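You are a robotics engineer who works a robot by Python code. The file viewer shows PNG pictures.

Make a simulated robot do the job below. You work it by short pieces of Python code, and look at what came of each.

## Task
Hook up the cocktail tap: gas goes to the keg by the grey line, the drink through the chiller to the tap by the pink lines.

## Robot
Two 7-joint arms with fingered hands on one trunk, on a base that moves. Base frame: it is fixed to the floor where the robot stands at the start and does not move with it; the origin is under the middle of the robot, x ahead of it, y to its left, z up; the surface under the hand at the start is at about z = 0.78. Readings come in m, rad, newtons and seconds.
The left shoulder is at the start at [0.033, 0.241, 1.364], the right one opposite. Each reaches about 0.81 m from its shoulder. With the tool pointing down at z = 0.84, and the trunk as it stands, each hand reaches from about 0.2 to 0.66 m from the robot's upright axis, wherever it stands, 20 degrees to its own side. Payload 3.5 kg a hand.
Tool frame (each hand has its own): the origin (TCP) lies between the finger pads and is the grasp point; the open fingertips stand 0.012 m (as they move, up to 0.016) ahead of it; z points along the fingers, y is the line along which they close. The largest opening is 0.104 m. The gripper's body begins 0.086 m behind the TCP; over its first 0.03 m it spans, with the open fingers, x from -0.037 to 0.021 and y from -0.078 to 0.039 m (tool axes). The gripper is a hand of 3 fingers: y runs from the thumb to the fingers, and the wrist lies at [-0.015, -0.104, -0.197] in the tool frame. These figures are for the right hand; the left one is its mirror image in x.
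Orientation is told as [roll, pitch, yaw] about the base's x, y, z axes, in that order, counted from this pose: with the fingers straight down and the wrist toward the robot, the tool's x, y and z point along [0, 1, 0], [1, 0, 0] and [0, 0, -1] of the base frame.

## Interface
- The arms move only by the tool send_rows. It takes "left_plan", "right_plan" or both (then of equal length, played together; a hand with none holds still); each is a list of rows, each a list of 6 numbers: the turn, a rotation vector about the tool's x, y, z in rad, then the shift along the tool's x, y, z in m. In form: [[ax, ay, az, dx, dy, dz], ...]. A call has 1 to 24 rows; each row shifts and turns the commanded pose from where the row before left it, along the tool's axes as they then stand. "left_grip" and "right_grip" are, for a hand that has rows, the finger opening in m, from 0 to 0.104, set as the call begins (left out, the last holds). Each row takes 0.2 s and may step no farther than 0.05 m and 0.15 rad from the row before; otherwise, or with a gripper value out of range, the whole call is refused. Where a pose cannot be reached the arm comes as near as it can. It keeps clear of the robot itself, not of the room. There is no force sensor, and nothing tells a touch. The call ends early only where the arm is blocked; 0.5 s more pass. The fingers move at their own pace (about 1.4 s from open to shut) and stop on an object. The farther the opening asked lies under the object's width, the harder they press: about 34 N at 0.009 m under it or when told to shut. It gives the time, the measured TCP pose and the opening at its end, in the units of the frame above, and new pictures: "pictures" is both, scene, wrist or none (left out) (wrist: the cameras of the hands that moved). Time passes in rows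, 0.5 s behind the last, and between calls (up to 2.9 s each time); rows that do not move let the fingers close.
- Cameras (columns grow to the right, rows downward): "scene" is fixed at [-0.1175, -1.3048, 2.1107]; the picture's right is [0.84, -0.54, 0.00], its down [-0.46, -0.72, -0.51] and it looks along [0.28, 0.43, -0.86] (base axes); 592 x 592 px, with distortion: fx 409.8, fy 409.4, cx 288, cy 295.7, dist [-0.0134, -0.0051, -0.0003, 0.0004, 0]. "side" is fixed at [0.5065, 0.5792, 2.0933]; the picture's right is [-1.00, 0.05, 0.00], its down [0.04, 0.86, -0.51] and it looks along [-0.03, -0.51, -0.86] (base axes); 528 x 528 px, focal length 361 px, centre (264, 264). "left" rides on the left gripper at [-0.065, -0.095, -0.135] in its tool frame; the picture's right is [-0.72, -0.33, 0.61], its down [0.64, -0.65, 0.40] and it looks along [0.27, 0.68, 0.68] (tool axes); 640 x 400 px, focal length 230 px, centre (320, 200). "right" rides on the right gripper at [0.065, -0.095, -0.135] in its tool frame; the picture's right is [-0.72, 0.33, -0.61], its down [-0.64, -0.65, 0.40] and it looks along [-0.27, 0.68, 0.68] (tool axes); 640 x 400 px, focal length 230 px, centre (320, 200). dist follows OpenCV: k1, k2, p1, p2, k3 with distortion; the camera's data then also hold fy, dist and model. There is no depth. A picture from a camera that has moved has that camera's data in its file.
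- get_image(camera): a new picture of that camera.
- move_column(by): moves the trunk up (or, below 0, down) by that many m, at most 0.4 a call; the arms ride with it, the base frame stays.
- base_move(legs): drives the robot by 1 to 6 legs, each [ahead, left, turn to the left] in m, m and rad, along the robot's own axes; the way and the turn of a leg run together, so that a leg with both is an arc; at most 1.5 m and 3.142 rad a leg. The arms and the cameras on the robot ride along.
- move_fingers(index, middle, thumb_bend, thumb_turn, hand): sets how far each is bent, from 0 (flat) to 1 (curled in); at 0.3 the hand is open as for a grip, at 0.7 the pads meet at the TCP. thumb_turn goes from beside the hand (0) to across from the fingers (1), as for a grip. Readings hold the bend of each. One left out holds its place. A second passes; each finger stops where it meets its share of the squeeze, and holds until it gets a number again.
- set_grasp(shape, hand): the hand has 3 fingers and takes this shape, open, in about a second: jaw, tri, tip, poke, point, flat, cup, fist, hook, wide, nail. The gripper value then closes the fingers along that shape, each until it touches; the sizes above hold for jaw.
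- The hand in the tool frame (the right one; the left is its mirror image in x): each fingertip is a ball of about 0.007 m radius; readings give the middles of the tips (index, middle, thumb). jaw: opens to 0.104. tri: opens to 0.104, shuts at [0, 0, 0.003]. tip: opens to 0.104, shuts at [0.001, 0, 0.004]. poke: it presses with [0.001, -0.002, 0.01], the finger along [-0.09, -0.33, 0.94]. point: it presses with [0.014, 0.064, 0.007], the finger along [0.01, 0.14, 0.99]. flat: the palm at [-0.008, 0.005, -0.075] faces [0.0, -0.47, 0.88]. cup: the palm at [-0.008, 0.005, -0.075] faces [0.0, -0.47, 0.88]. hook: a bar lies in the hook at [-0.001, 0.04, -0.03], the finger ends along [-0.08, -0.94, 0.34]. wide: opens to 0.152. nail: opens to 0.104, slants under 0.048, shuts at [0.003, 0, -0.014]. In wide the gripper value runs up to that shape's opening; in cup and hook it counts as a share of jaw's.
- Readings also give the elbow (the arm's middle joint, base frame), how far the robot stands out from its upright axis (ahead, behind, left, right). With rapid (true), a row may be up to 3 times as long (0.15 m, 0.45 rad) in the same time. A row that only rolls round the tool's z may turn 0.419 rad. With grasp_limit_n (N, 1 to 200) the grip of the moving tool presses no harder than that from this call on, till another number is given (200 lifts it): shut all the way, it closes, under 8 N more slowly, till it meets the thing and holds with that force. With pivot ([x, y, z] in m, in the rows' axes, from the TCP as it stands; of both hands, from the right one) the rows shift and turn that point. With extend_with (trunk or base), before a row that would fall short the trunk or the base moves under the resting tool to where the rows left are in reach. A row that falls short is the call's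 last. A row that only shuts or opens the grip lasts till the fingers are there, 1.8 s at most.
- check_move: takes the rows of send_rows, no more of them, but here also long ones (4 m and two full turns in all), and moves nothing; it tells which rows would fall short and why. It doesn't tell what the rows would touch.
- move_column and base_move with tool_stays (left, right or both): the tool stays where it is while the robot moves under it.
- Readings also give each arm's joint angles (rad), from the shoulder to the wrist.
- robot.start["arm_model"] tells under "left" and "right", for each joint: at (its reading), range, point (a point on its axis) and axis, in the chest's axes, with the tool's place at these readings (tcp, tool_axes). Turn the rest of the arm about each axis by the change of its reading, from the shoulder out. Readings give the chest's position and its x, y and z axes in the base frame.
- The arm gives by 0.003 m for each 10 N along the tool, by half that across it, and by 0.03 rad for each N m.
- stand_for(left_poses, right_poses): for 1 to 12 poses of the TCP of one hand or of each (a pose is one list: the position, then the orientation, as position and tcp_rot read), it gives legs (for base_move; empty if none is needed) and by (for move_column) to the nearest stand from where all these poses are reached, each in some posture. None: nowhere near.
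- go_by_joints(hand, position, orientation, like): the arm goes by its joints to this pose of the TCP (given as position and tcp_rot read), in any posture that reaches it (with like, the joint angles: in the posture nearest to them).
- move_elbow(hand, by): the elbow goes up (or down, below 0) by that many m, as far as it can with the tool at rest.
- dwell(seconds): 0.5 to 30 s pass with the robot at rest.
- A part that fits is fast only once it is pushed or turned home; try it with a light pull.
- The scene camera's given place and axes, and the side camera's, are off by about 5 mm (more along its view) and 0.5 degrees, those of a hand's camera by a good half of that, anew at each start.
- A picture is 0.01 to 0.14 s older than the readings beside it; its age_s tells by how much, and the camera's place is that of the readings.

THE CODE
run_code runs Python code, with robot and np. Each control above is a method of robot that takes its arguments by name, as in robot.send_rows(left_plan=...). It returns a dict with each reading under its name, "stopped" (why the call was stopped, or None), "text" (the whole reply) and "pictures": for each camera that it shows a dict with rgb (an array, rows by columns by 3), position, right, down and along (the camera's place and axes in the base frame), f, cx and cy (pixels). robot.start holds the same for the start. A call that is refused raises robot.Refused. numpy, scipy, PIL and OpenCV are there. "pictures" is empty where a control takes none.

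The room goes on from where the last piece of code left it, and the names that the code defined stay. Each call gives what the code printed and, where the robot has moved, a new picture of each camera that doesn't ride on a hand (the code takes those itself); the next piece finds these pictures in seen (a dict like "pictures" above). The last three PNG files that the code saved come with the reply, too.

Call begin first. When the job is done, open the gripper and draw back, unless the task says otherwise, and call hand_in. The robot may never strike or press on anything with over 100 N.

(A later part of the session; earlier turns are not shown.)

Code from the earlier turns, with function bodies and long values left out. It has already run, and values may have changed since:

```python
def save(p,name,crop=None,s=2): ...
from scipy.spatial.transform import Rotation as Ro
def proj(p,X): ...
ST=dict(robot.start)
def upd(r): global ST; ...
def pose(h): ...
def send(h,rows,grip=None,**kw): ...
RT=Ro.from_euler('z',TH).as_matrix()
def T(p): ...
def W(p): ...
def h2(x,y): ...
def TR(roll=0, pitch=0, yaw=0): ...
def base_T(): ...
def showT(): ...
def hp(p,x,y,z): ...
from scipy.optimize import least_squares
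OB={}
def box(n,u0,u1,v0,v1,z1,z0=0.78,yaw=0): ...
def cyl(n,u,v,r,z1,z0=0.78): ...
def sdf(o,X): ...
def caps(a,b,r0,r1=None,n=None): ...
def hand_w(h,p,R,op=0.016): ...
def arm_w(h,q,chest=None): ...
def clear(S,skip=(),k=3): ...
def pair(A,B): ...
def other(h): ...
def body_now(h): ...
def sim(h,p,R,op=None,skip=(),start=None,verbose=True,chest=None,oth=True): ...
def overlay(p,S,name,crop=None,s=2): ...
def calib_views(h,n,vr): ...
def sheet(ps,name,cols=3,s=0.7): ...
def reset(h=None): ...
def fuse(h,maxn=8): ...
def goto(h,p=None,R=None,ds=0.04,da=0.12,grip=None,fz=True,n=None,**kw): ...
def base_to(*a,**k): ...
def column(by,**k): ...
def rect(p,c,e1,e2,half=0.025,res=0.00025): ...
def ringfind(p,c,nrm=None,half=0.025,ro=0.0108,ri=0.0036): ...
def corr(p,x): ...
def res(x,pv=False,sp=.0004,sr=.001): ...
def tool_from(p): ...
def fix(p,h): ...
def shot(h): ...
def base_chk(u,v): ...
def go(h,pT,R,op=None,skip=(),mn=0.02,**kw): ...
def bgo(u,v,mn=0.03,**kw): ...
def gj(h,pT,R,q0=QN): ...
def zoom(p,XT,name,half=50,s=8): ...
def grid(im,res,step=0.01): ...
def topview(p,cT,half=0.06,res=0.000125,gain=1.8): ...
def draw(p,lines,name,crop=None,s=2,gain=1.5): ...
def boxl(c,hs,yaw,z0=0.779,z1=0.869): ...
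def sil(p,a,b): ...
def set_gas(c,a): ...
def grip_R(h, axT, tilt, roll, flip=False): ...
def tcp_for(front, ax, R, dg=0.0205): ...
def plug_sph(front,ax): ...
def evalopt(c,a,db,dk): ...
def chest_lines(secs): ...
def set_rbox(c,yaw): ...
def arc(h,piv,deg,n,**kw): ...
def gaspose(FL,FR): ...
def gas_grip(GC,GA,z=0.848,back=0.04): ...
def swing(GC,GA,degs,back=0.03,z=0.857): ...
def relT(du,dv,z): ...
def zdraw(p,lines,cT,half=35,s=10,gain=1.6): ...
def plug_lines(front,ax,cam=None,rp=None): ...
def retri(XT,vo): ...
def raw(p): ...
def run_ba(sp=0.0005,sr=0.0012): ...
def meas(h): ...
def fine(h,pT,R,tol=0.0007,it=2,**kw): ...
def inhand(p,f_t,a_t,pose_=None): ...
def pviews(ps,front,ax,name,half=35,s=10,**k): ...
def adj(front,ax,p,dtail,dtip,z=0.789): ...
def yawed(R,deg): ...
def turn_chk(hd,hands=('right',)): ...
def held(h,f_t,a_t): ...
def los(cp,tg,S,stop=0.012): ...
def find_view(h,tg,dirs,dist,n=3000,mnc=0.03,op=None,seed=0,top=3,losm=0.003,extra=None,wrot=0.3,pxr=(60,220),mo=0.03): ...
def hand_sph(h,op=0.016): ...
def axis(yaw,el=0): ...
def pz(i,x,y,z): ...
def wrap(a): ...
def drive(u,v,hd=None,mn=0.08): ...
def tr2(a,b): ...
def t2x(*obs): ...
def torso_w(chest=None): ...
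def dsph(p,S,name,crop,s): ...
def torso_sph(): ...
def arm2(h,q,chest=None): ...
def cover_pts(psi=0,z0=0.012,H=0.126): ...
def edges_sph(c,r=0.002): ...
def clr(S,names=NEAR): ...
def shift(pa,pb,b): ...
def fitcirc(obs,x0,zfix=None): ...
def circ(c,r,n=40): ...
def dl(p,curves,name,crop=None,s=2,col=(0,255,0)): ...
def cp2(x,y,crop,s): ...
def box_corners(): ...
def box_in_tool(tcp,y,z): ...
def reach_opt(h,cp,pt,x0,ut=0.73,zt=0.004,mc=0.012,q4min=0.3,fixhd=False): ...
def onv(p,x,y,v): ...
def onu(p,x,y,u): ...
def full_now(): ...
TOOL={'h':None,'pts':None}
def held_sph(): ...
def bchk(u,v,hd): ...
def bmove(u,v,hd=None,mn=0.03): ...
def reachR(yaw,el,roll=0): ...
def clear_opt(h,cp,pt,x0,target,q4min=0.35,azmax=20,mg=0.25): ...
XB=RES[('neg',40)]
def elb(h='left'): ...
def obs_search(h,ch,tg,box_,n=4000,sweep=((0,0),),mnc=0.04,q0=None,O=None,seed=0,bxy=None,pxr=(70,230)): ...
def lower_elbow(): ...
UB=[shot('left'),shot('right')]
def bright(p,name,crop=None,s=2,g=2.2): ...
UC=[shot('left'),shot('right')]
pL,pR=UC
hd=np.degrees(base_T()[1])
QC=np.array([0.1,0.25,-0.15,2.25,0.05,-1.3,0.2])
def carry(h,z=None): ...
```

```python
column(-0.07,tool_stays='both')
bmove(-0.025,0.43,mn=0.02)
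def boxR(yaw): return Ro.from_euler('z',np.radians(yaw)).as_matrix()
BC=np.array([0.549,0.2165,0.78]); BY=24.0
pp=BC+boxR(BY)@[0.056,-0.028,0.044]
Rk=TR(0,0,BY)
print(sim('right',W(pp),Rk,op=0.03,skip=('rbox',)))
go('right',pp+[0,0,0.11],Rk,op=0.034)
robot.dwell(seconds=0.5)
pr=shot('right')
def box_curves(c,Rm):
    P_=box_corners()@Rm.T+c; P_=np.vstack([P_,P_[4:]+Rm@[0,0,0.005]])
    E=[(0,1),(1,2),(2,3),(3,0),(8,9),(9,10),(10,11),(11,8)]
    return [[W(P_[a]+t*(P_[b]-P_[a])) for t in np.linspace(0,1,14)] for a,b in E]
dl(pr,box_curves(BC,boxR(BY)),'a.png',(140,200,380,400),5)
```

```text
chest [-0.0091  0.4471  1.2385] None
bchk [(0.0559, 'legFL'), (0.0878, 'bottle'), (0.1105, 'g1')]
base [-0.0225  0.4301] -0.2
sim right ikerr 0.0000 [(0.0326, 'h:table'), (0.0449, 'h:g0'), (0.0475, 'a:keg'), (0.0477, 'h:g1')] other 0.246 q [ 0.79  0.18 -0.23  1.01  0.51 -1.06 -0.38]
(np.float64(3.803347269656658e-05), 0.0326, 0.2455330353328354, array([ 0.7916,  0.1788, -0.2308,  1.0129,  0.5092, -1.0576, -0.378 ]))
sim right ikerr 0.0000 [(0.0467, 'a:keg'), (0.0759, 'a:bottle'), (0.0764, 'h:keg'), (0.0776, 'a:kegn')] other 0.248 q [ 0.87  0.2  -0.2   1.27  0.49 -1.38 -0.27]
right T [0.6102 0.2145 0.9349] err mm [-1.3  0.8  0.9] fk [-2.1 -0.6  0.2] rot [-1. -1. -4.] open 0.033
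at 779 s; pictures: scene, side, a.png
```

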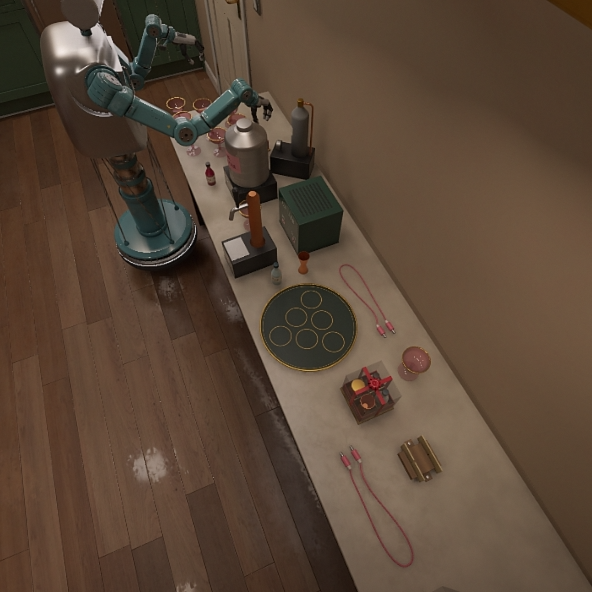

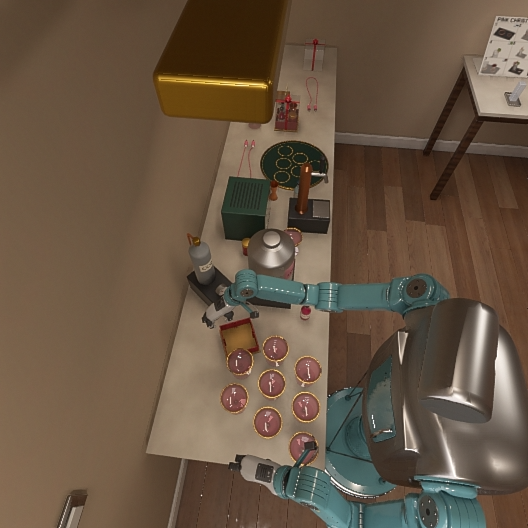

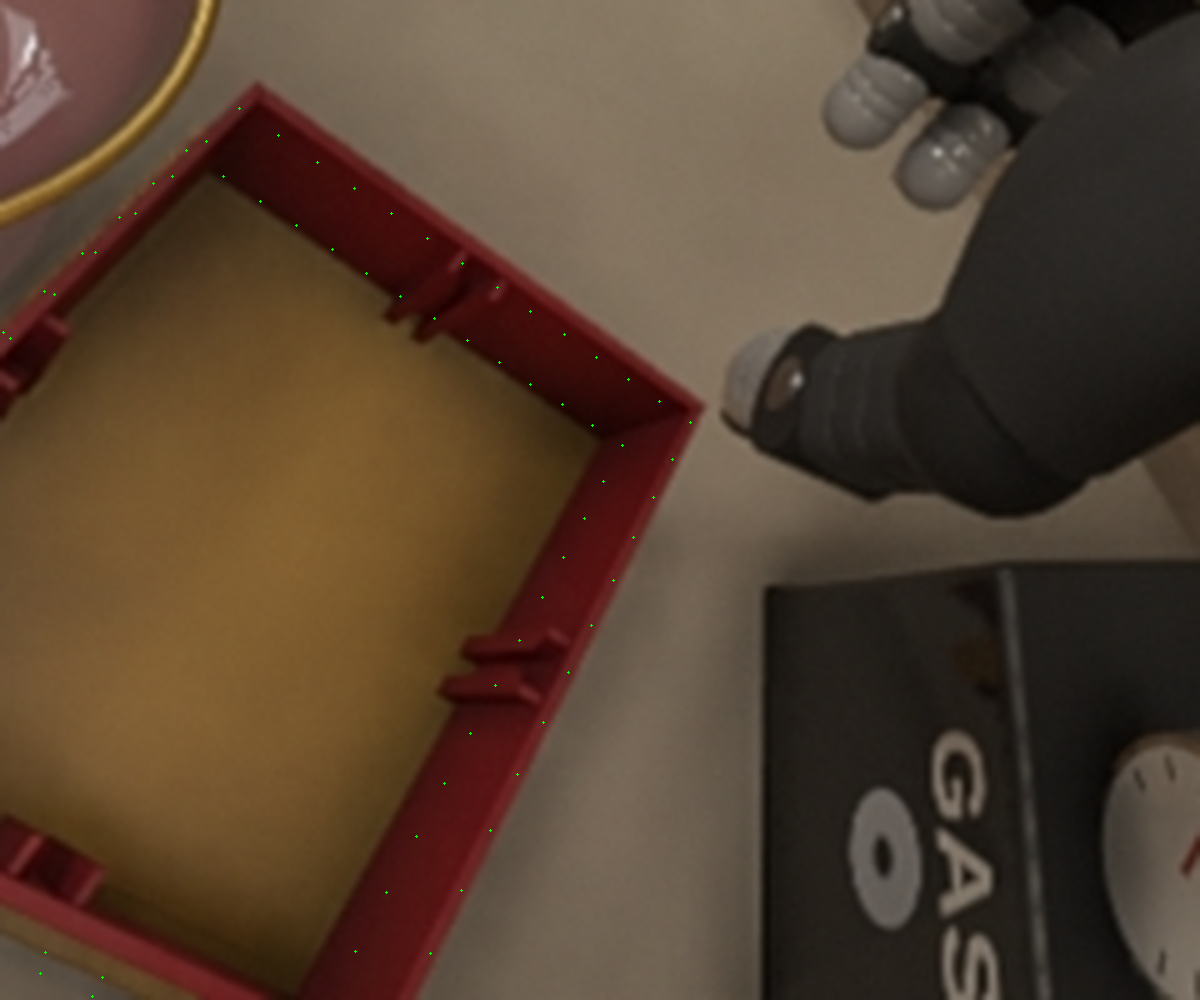

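```python
c1=hp(pr,*cp2(257,82,(140,200),5),0.834); c2=hp(pr,*cp2(705,407,(140,200),5),0.834); print(c1,c2,np.linalg.norm(c1-c2))
f1=hp(pr,*cp2(0,900,(140,200),5),0.834); f2=hp(pr,*cp2(195,1000,(140,200),5),0.834)
d=(c1-c2)/np.linalg.norm(c1-c2); BY=np.degrees(np.arctan2(d[1],d[0]))-90; n_=boxR(BY)@[1,0,0]
print(BY,((c1+c2)/2-f1)@n_,((c1+c2)/2-f2)@n_)
BW=np.linalg.norm(c1-c2)/2
BC=(c1+c2)/2-n_*BW; BC[2]=0.78; print(BC)
pp=BC+boxR(BY)@[BW-0.0015,-0.027,0.042]; Rk=TR(0,0,BY)
fine('right',pp+[0,0,0.035],Rk,it=1)
goto('right',W(pp),Rk,ds=0.01)
r=send('right',[[0]*6]*5,grip=0.0,grasp_limit_n=16); print(r['right_opening'],r['right_fingertips'],T(pose('right')[0]))
goto('right',W(pp+[0,0,0.006]),Rk,ds=0.003)
goto('right',W(pp+[0.008,-0.02,0.012]),Rk,ds=0.006)
pr=shot('right'); save(pr,'a.png'); print(ST['right_opening'],ST['right_fingertips'])
```

```text
[0.5835 0.2957 0.834 ] [0.63   0.1875 0.834 ] 0.11780874624616737
23.28245406379267 0.11774386456748442 0.11844286219305018
[0.5526 0.2183 0.78  ]
right T [0.6168 0.2126 0.8563] err mm [ 0.8 -3.6 -0.7] fk [ 0.6 -3.8 -1.3] rot [4. 2. 2.] open 0.0331
  fine err [-0.7  4.   1.1] [-3. -1. -2.]
right T [0.6161 0.218  0.8571] err mm [0.1 1.8 0.1] fk [-0.9  2.2 -0.9] rot [2. 1. 2.] open 0.0331
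right T [0.615  0.2195 0.8208] err mm [-1.1  3.3 -1.2] fk [-0.4  2.7 -1.2] rot [4. 2. 1.] open 0.0331
0.0 [[0.003, 0.0017, 0.004], [-0.0113, 0.0056, 0.0038], [-0.002, -0.0087, 0.0028]] [0.6147 0.2197 0.8208]
right T [0.6159 0.2175 0.8285] err mm [-0.1  1.3  0.5] fk [-0.3  2.4 -0.1] rot [4. 2. 1.] open 0.0
right T [0.625  0.1968 0.8349] err mm [1.  0.6 0.9] fk [ 0.2 -0.2  0.4] rot [-8. -4. -0.] open 0.0
0.0 [[0.0016, 0.0019, 0.0031], [-0.011, 0.0035, 0.0031], [-0.0028, -0.0093, 0.0026]]
at 786 s; pictures: scene, side, a.png
```

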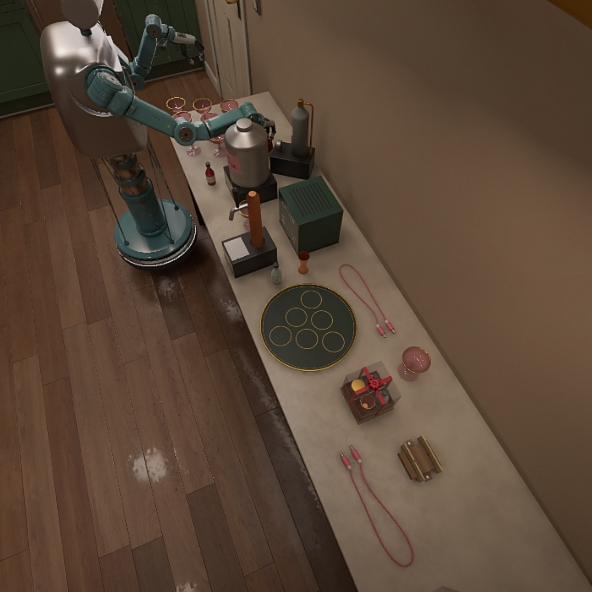

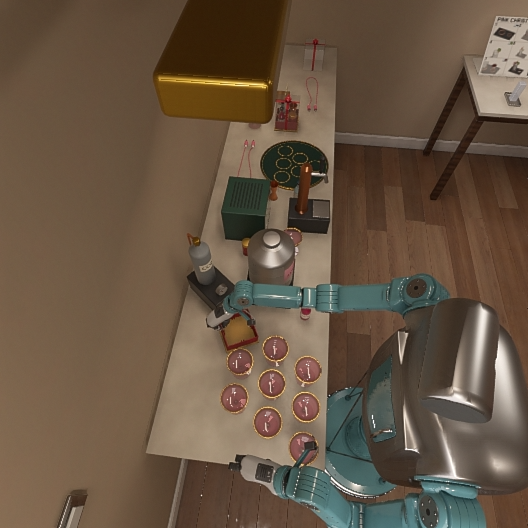

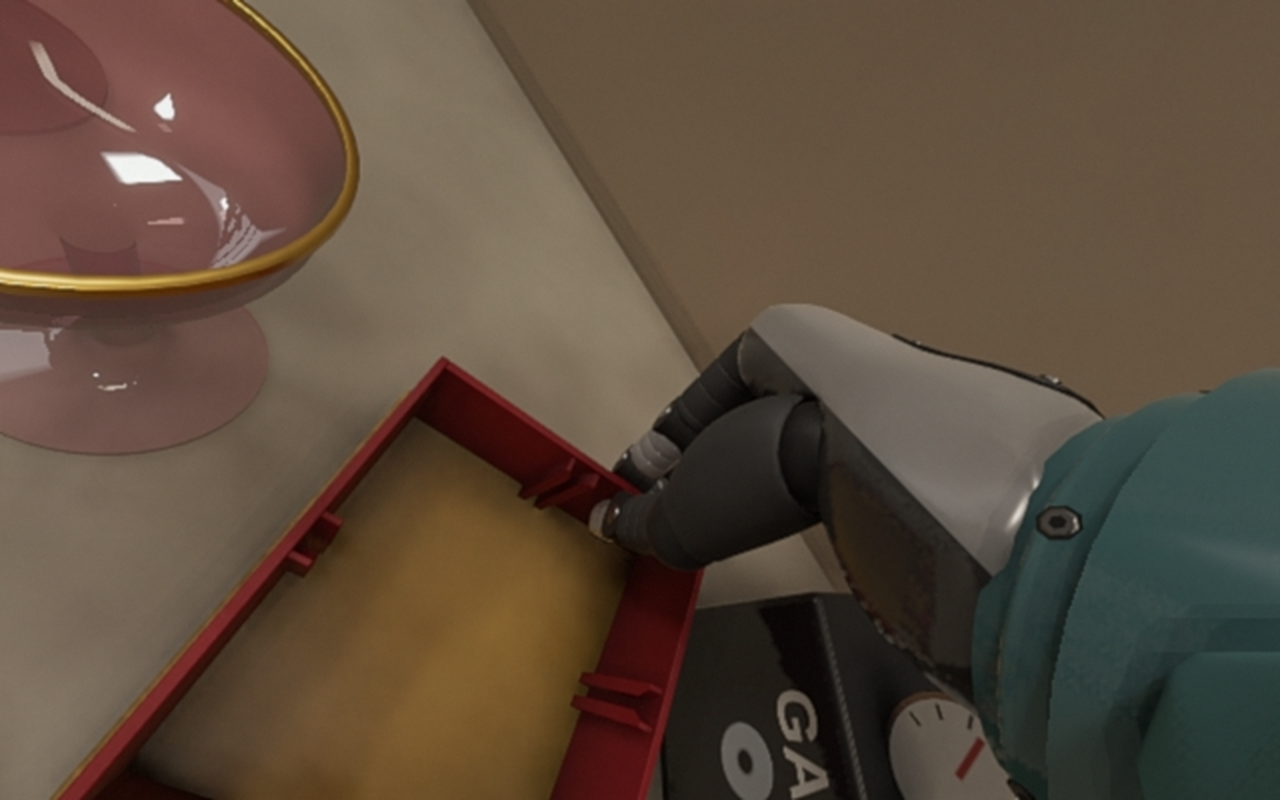

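```python
BW=0.059
def box_corners():
    return np.array([[sx*w,sy*w,z] for z,w in ((0.054,BW),(0.0,0.0645)) for sx,sy in ((1,1),(-1,1),(-1,-1),(1,-1))])
pr0=pr
goto('right',W(pp+[0.012,-0.022,0.04]),Rk,ds=0.006)
pr=shot('right'); print(ST['right_opening'],ST['right_fingertips'])
t,R=pr['tool']; Rm=RT.T@R@Rk.T@RT@boxR(BY); c=T(t)-Rm@np.array([BW-0.0015,-0.024,0.041])
dl(pr,box_curves(c,Rm),'a.png'); print(shift(pr0,pr,(130,230,290,320)))
```

```text
right T [0.6281 0.1951 0.8632] err mm [0.1 0.9 1.2] fk [-0.3  0.2  1. ] rot [-4.  2. -0.] open 0.0
0.0 [[0.0025, 0.0007, 0.0025], [-0.0111, 0.0044, 0.0027], [-0.0028, -0.0093, 0.0026]]
((10.836421858730219, -0.8798830293304647), 0.3764002062214745)
at 787 s; pictures: scene, side, a.png
```

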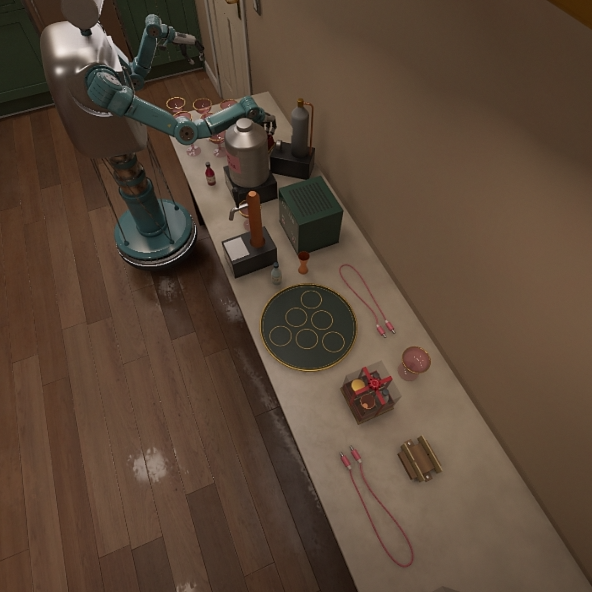

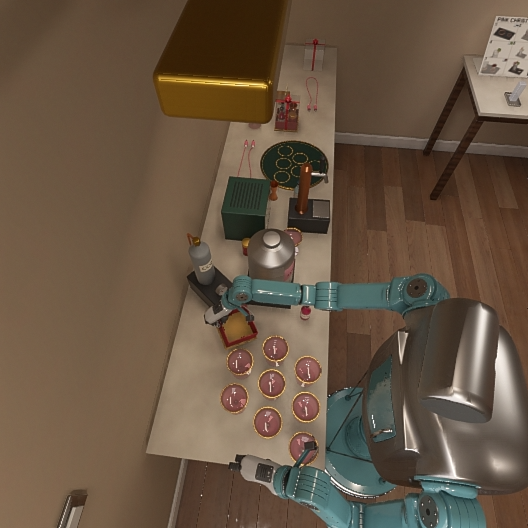

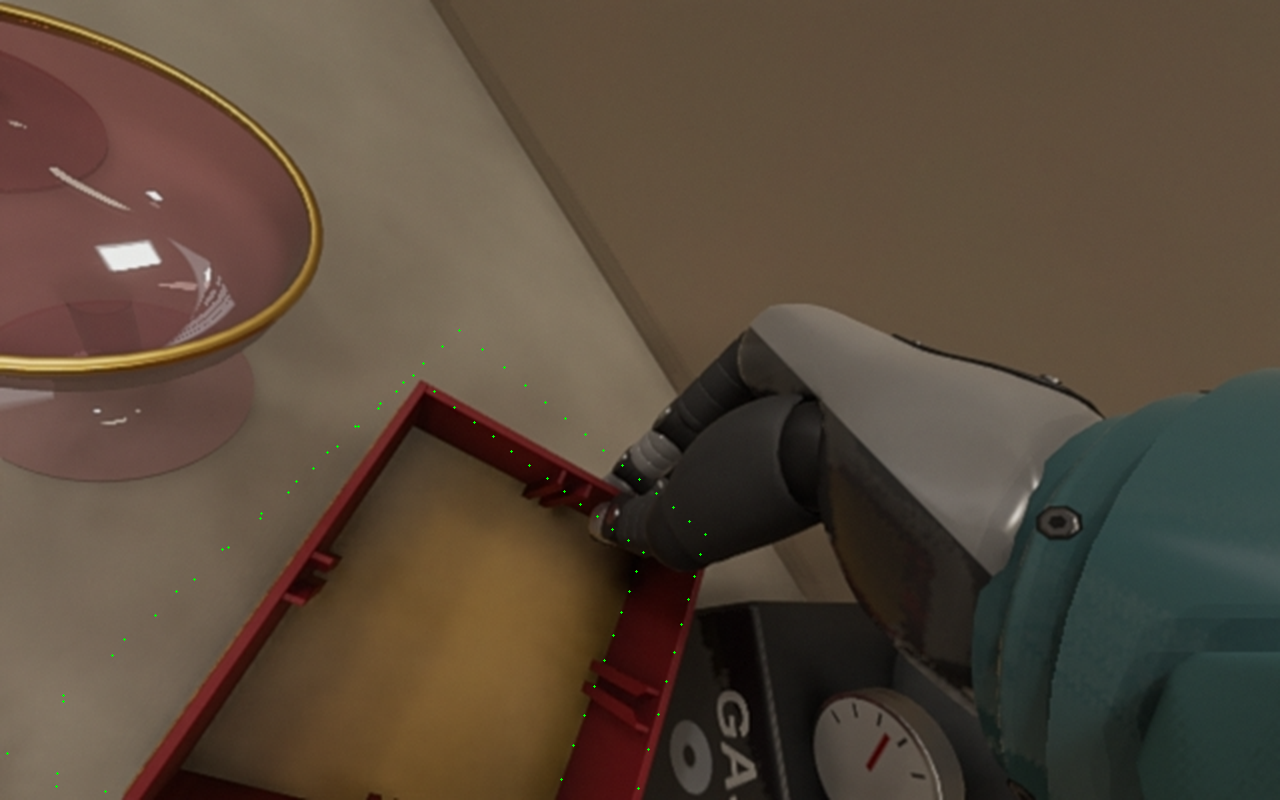

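```python
goto('right',W(pp+[0.012,-0.022,0.012]),Rk,ds=0.006)
goto('right',W(pp+[0.012,-0.022,0.002]),Rk,ds=0.003)
send('right',[[0]*6]*3,grip=0.036); reset()
goto('right',W(pp+[0.008,-0.022,0.05]),Rk,ds=0.02)
goto('right',W([0.565,0.195,0.94]),Rk,ds=0.03)
upd(robot.set_grasp(shape='wide',hand='right')); reset()
robot.dwell(seconds=0.5)
pr=shot('right'); print(ST['right_opening'],ST['right_fingertips'])
dl(pr,box_curves(BC+[0.012,-0.022,0],boxR(BY)),'a.png')
```

```text
right T [0.6299 0.1961 0.8337] err mm [ 1.8  1.9 -0.3] fk [0.8 0.8 0.9] rot [-4.  4. -0.] open 0.0
right T [0.6257 0.1951 0.8245] err mm [-2.3  0.9  0.5] fk [-2.2 -0.  -1. ] rot [-4.  4. -0.] open 0.0
right T [0.6253 0.1912 0.8709] err mm [ 1.3 -3.1 -1.1] fk [ 0.5 -3.3 -1.6] rot [ 5. -2.  1.] open 0.0354
right T [0.5664 0.1968 0.9382] err mm [ 1.4  1.8 -1.8] fk [ 0.5  0.7 -1.2] rot [ 3. -4. -0.] open 0.0354
0.1483 [[0.0064, 0.0817, -0.014], [-0.0108, 0.0787, -0.0098], [-0.0001, -0.0828, -0.0123]]
at 796 s; pictures: scene, side, a.png
```

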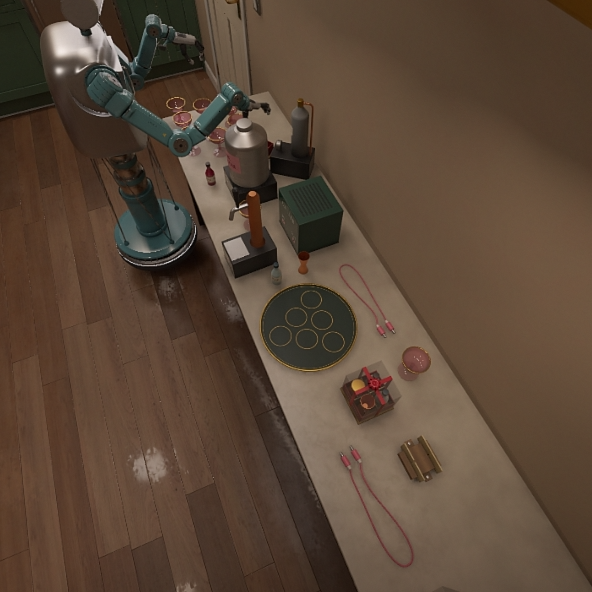

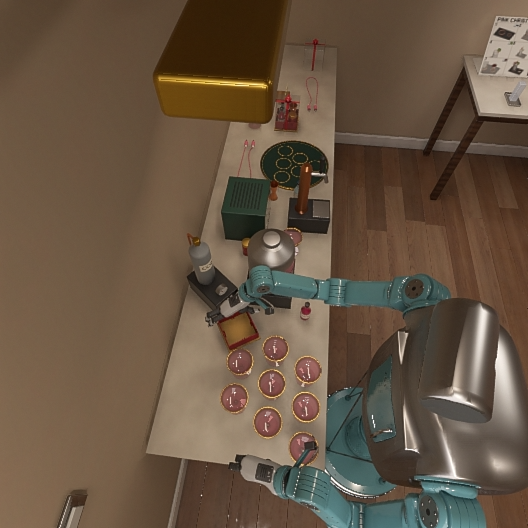

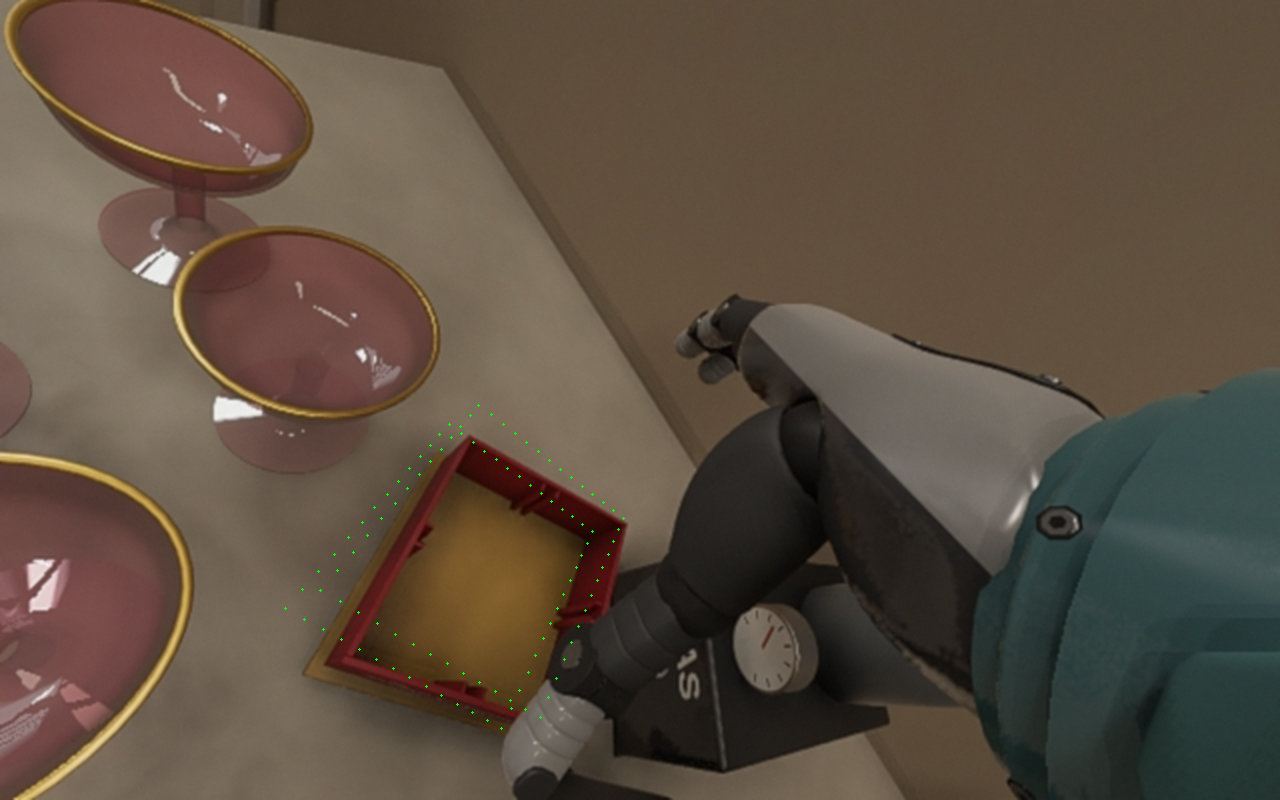

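```python
def fitbox(p,pts,idx,z=0.834):
    X=np.array([hp(p,x,y,z) for x,y in pts])[:,:2]; C=box_corners()[idx][:,:2]
    s=least_squares(lambda x:(C@boxR(x[2])[:2,:2].T+x[:2]-X).ravel(),[*X.mean(0),20]); print(s.x.round(4),np.abs(s.fun).max().round(4))
    return np.array([*s.x[:2],0.78]),s.x[2]
BC,BY=fitbox(pr,[(471,436),(629,522),(325,664)],[0,3,1])
box('rbox',BC[0]-0.06,BC[0]+0.06,BC[1]-0.06,BC[1]+0.06,0.834,yaw=BY)
send('right',[[0]*6]*3,grip=0.138); print(ST['right_fingertips'])
Rk=TR(0,0,BY)
sim('right',W(BC+[0,0,0.036]),Rk,op=0.138,skip=('rbox',))
```

```text
[ 0.5607  0.1797 31.237 ] 0.0033
[[0.006, 0.0758, -0.0076], [-0.0117, 0.0763, -0.0072], [0.0017, -0.0753, -0.0077]]
sim right ikerr 0.0000 [(0.008, 'a:keg'), (0.0119, 'h:keg'), (0.0246, 'h:table'), (0.041, 'a:kegn')] other 0.346 q [ 0.63  0.33 -0.23  1.24  0.7  -1.13 -0.49]
at 798 s; pictures: scene, side
```

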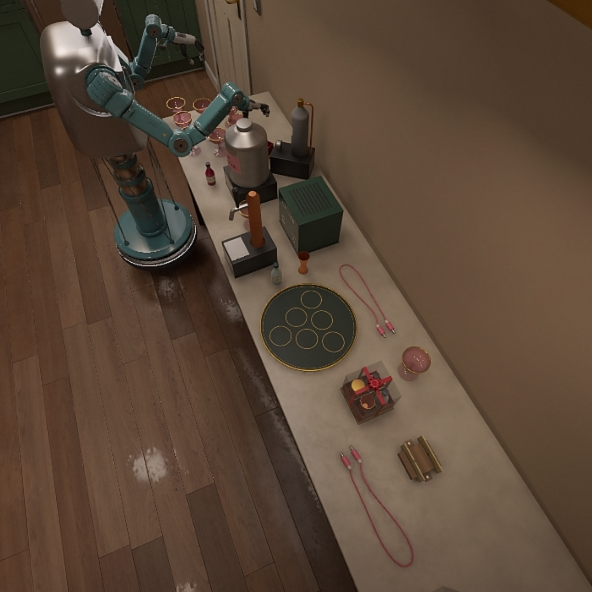

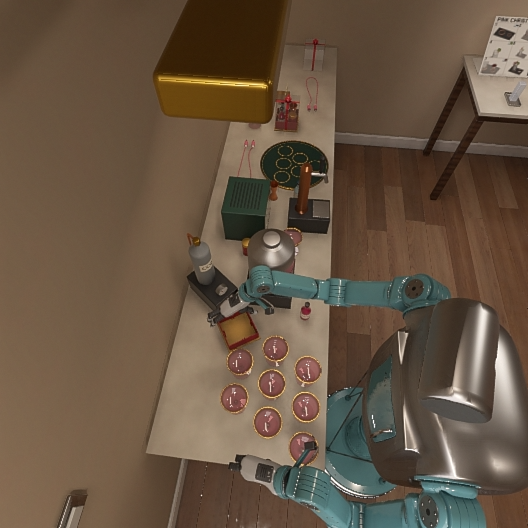

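```python
Rk=TR(0,0,BY)@Ro.from_euler('y',np.radians(-14)).as_matrix(); print(T(Rk[:,2]))
if (Rk[:,2]@RT)[1]>0: Rk=TR(0,0,BY)@Ro.from_euler('y',np.radians(14)).as_matrix()
pw=BC+[0,0,0.034]
go('right',pw+[0,0.008,0.06],Rk,op=0.138,skip=('rbox',),mn=0.015)
print(sim('right',W(pw),Rk,op=0.138,skip=('rbox',)))
fine('right',pw+[0,0,0.035],Rk,it=1)
pr=shot('right'); dl(pr,box_curves(BC,boxR(BY)),'a.png')
```

```text
[ 0.1255 -0.2069 -0.9703]
sim right ikerr 0.0000 [(0.042, 'a:keg'), (0.0527, 'h:keg'), (0.0578, 'h:g0'), (0.0684, 'h:g1')] other 0.336 q [ 0.61  0.37 -0.34  1.55  0.45 -1.23 -0.3 ]
right T [0.5631 0.1875 0.8761] err mm [ 2.4 -0.2  2.1] fk [-0.   0.3  2.2] rot [-1. -0.  2.] open 0.1389
sim right ikerr 0.0000 [(0.009, 'h:g1'), (0.0216, 'h:table'), (0.0446, 'h:apron'), (0.0479, 'a:keg')] other 0.351 q [ 0.56  0.35 -0.35  1.4   0.44 -1.05 -0.36]
(np.float64(7.713987347393415e-06), 0.009, 0.3509813175971807, array([ 0.5611,  0.3504, -0.3542,  1.4017,  0.4438, -1.0487, -0.3609]))
right T [0.5592 0.1779 0.8486] err mm [-1.5 -1.7 -0.4] fk [-2.9 -1.8 -0.9] rot [ 2. -1. -0.] open 0.1389
  fine err [1.6 2.1 0.3] [-2. -0.  0.]
right T [0.5597 0.1804 0.8492] err mm [-1.   0.8  0.2] fk [-2.1  0.3 -1.2] rot [ 1.  1. -0.] open 0.1389
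at 800 s; pictures: scene, side, a.png
```

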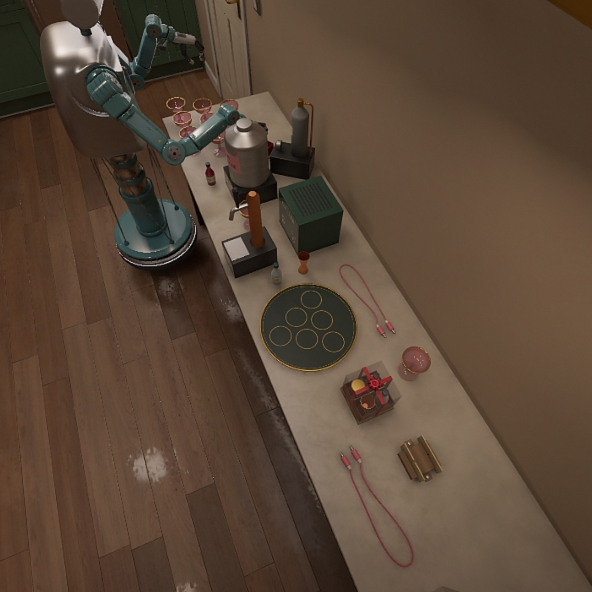

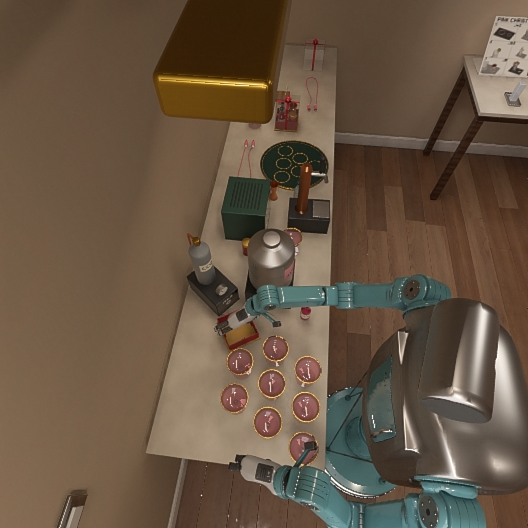

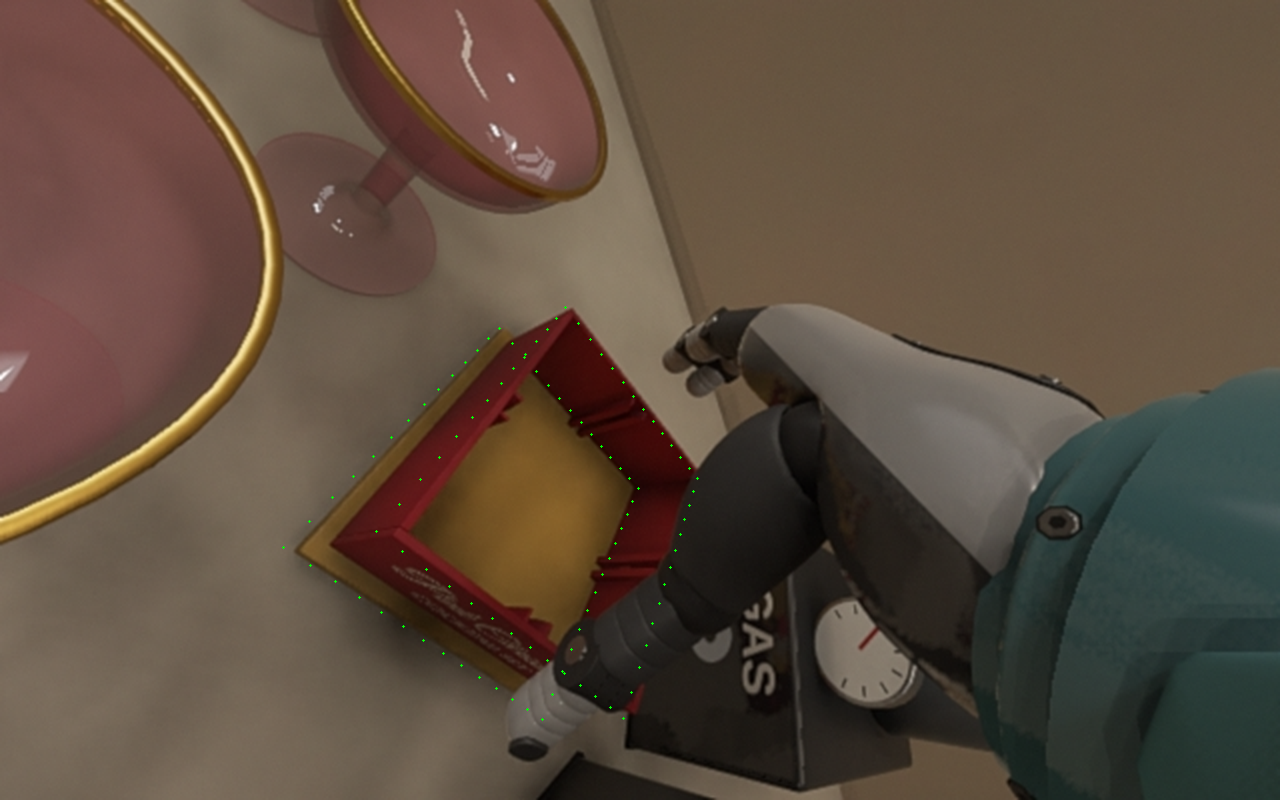

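```python
def f(x):
    c=np.array([x[0],x[1],0.78]); Rm=boxR(x[2]); w,hh,wp=x[3:6]; r=[]
    for P_,(a,b) in [([w,w,hh],(574,310)),([-w,w,hh],(394,529)),([-wp,wp,0.005],(295,549)),([wp,wp,0.005],(504,327)),([-w,w,0.005],(331,544)),([w-0.003,w-0.003,0.005],(537,371)),([w-0.003,-w+0.003,0.005],(633,487)),([w,-w,hh],(699,469))]:
        r+=list(proj(pr,W(c+Rm@P_))-h2(a,b))
    return r
s=least_squares(f,[*BC[:2],BY,0.058,0.054,0.064]); print(s.x.round(4),s.fun.round(1))
BC[:2]=s.x[:2]; BY=s.x[2]
Rk=TR(0,0,BY)@Ro.from_euler('y',np.radians(-10)).as_matrix()
pw=BC+[0,0,0.038]+boxR(BY)@[0,0.003,0]
go('right',pw,Rk,op=0.138,skip=('rbox',),mn=0.012,ds=0.01)
r=send('right',[[0]*6]*5,grip=0.09,grasp_limit_n=12); print(r['right_opening'],r['right_fingertips'],T(pose('right')[0]))
pa=shot('right')
goto('right',W(pw+[0,0,0.015]),Rk,ds=0.005)
pb=shot('right'); sheet([pa,pb],'a.png',cols=2,s=1.3); print(ST['right_opening'],ST['right_fingertips'])
```

```text
[ 0.5677  0.1765 31.0814  0.0594  0.051   0.0675] [ -0.2   2.3   1.8   1.3   0.2  -0.3   3.4  -1.    2.4  -1.2 -11.5  -8.9   0.6   2.3   0.6   5.9]
sim right ikerr 0.0000 [(0.0218, 'h:g1'), (0.026, 'h:table'), (0.0352, 'a:keg'), (0.0401, 'h:keg')] other 0.351 q [ 0.6   0.35 -0.33  1.34  0.53 -1.07 -0.4 ]
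right T [0.5656 0.1817 0.8198] err mm [-0.6  2.6  1.8] fk [-1.3  1.6  1.4] rot [-4.  2.  4.] open 0.1389
0.1159 [[0.0059, 0.0631, -0.0004], [-0.0112, 0.0605, 0.0022], [0.0, -0.068, -0.0033]] [0.566  0.1802 0.8201]
right T [0.5659 0.1794 0.8308] err mm [-0.3  0.3 -2.2] fk [-1.3 -0.3 -2.1] rot [-5.  2.  1.] open 0.1153
0.1153 [[0.0071, 0.0652, -0.0001], [-0.0109, 0.06, 0.0033], [0.0, -0.068, -0.0033]]
at 804 s; pictures: scene, side, a.png
```

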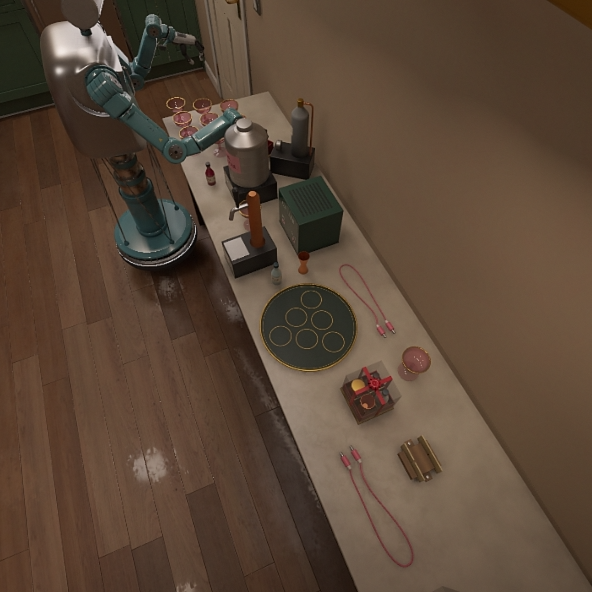

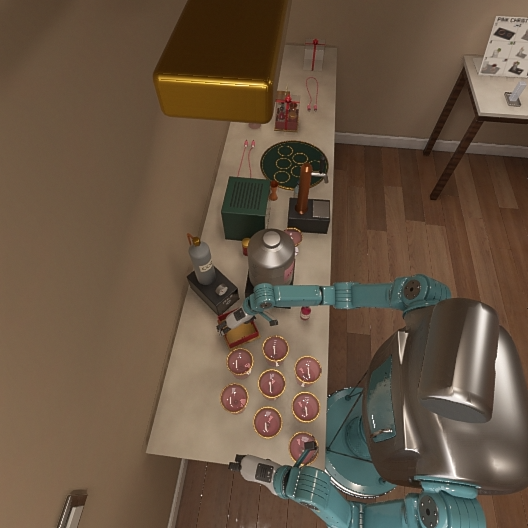

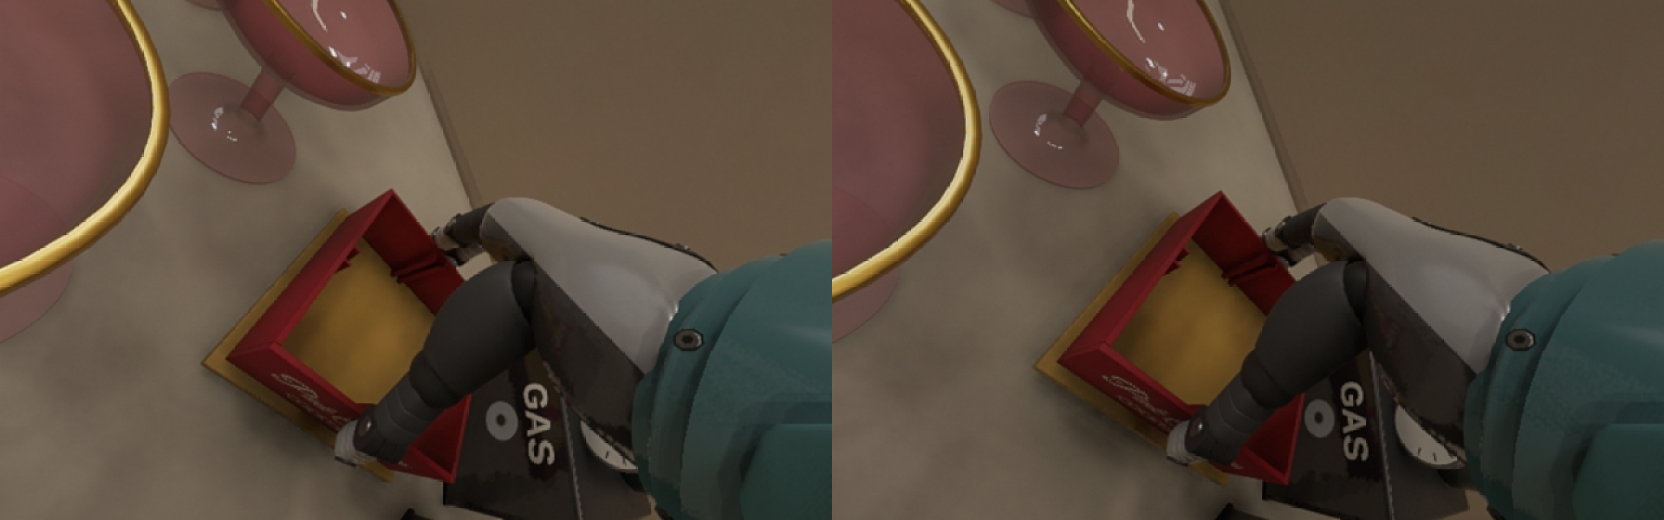

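```python
send('right',[[0]*6]*2,grip=0.09,grasp_limit_n=16)
t,R=pa['tool']; BIH=(R.T@(W(BC)-t), R.T@RT@boxR(BY))   # box origin and axes in the right tool
TOOL.update(h='right',pts=edges_sph(box_corners()@BIH[1].T+BIH[0],0.003)); del OB['rbox']
goto('right',W(pw+[0,0,0.15]),Rk,ds=0.015)
Rk2=TR(0,0,5)@Ro.from_euler('y',np.radians(-10)).as_matrix()
go('right',[0.50,0.27,0.99],Rk2,ds=0.02,da=0.06)
bmove(-0.07,0.43)
bmove(-0.07,0.95)
bmove(-0.07,0.95,-25)
bmove(0.2,0.97)
pb=shot('right'); save(pb,'a.png'); showT()
```

```text
right T [0.5653 0.1798 0.9691] err mm [-0.9  0.7  1.1] fk [-1.2 -0.   0.2] rot [-5.  2.  1.] open 0.1141
sim right ikerr 0.0000 [(0.0728, 'h:g1'), (0.0779, 'a:keg'), (0.0783, 'a:bottle'), (0.0784, 'h:g0')] other 0.186 q [ 0.73  0.18 -0.48  1.93  0.08 -1.85  0.33]
right T [0.4996 0.2715 0.9888] err mm [-0.4  1.5 -1.2] fk [-0.6  1.1 -1.7] rot [-0. -5.  1.] open 0.114
bchk [(0.0453, 'g1'), (0.0458, 'g0'), (0.0461, 'g3')]
base [-0.0708  0.4338] -0.3
bchk [(0.0453, 'g1'), (0.0453, 'g3'), (0.0453, 'g6')]
base [-0.0718  0.9583] -0.8
bchk [(0.0452, 'g6'), (0.0578, 'g7'), (0.0658, 'g5')]
bchk [(0.0452, 'g6'), (0.0563, 'g5'), (0.0581, 'g7')]
base [-0.0689  0.9438] -24.9
bchk [(0.0447, 'g6'), (0.0514, 'g4'), (0.0515, 'dframe')]
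base [0.1953 0.971 ] -24.9
left T [0.7073 0.9601 1.0241] rpy [ -0.1 -15.1 -29.9] open 0.0301 q [0.403, 0.195, -0.145, 2.388, 0.145, -1.737, 0.204] elb [0.4736 1.1679 0.9609]
right T [0.6046 0.613  0.9879] rpy [-10.    0.  -19.4] open 0.1128 q [0.749, 0.227, -0.524, 1.937, 0.124, -1.845, 0.384] elb [0.2998 0.6    1.0112]
base (array([0.1953, 0.971 ]), -0.43499999999999994) chest [0.2299 0.9589 1.2357] t 819.6
at 820 s; pictures: scene, side, a.png
```

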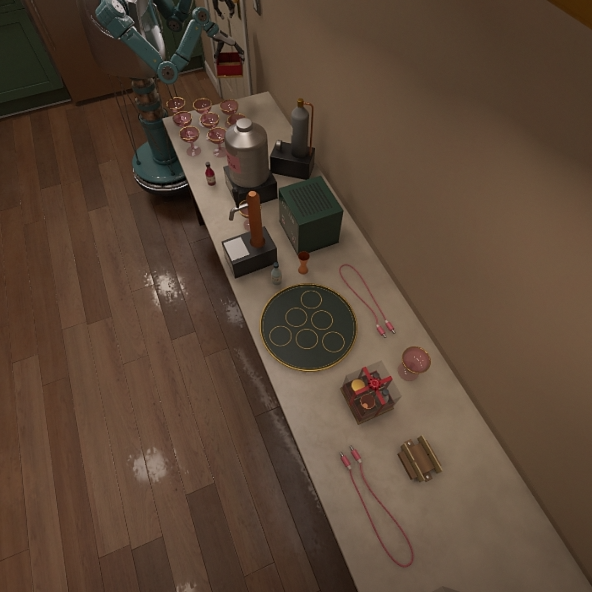

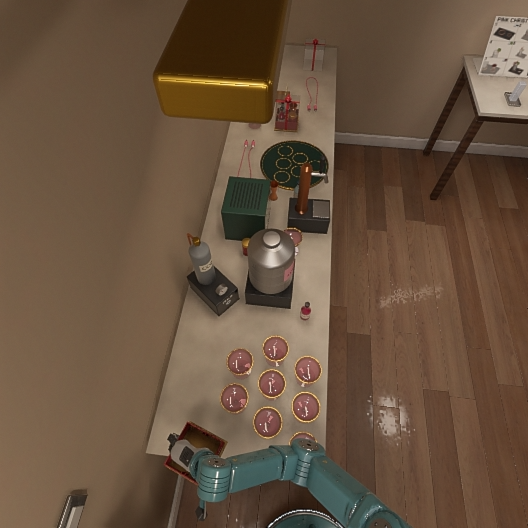

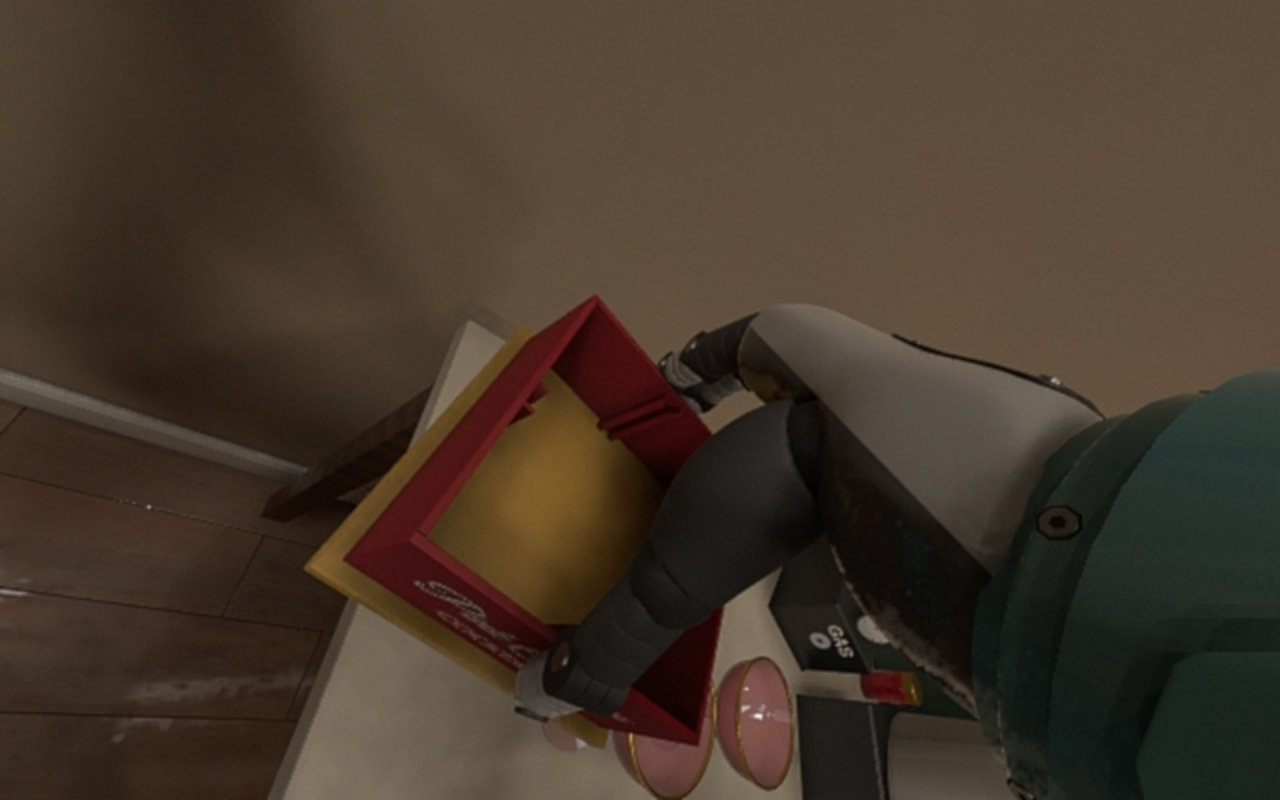

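```python
column(0.035,tool_stays='both')
def tool_for_box(c,yaw):
    R=RT@boxR(yaw)@BIH[1].T; return T(W(c)-R@BIH[0]),R
BT=np.array([0.675,0.562,0.78])
pT_,Rt_=tool_for_box(BT+[0,0,0.12],-45)
go('right',pT_,Rt_,ds=0.02,da=0.06); print(ST['right_joint angles'],T(ST['right_elbow']))
pT_,Rt_=tool_for_box(BT+[0,0,0.02],-45)
go('right',pT_,Rt_,ds=0.02,da=0.06); print(ST['right_joint angles'],T(ST['right_elbow']),clear(full_now()))
pb=shot('right'); t,R=pb['tool']; dl(pb,box_curves(T(t+R@BIH[0]),RT.T@R@BIH[1]),'a.png')
pl=shot('left'); save(pl,'b.png')
```

```text
chest [0.2229 0.9636 1.2687] None
sim right ikerr 0.0000 [(0.0819, 'h:wall'), (0.0948, 'a:g7'), (0.1224, 'h:switch'), (0.1253, 'a:g6')] other 0.197 q [ 0.86  0.06 -0.55  1.26 -0.15 -1.57  0.72]
right T [0.6789 0.5662 0.9407] err mm [1.  0.2 0.6] fk [ 1.2 -1.7  0.5] rot [ 2. -5. -5.] open 0.1133
[0.894, 0.101, -0.644, 1.244, -0.065, -1.564, 0.791] [0.3444 0.6256 1.08  ]
sim right ikerr 0.0000 [(0.0481, 'h:table'), (0.0711, 'h:apron'), (0.0792, 'h:legBL'), (0.0814, 'h:wall')] other 0.209 q [ 0.83  0.06 -0.69  0.97 -0.13 -1.28  0.9 ]
right T [0.6777 0.5679 0.8398] err mm [-0.2  1.9 -0.3] fk [ 0.2  0.4 -0.8] rot [1. 1. 0.] open 0.1149
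[0.82, 0.049, -0.679, 0.972, -0.14, -1.276, 0.89] [0.339  0.6468 1.0593] [(0.0166, 'table'), (0.0396, 'apron'), (0.0416, 'legBL')]
at 825 s; pictures: scene, side, a.png, b.png
```

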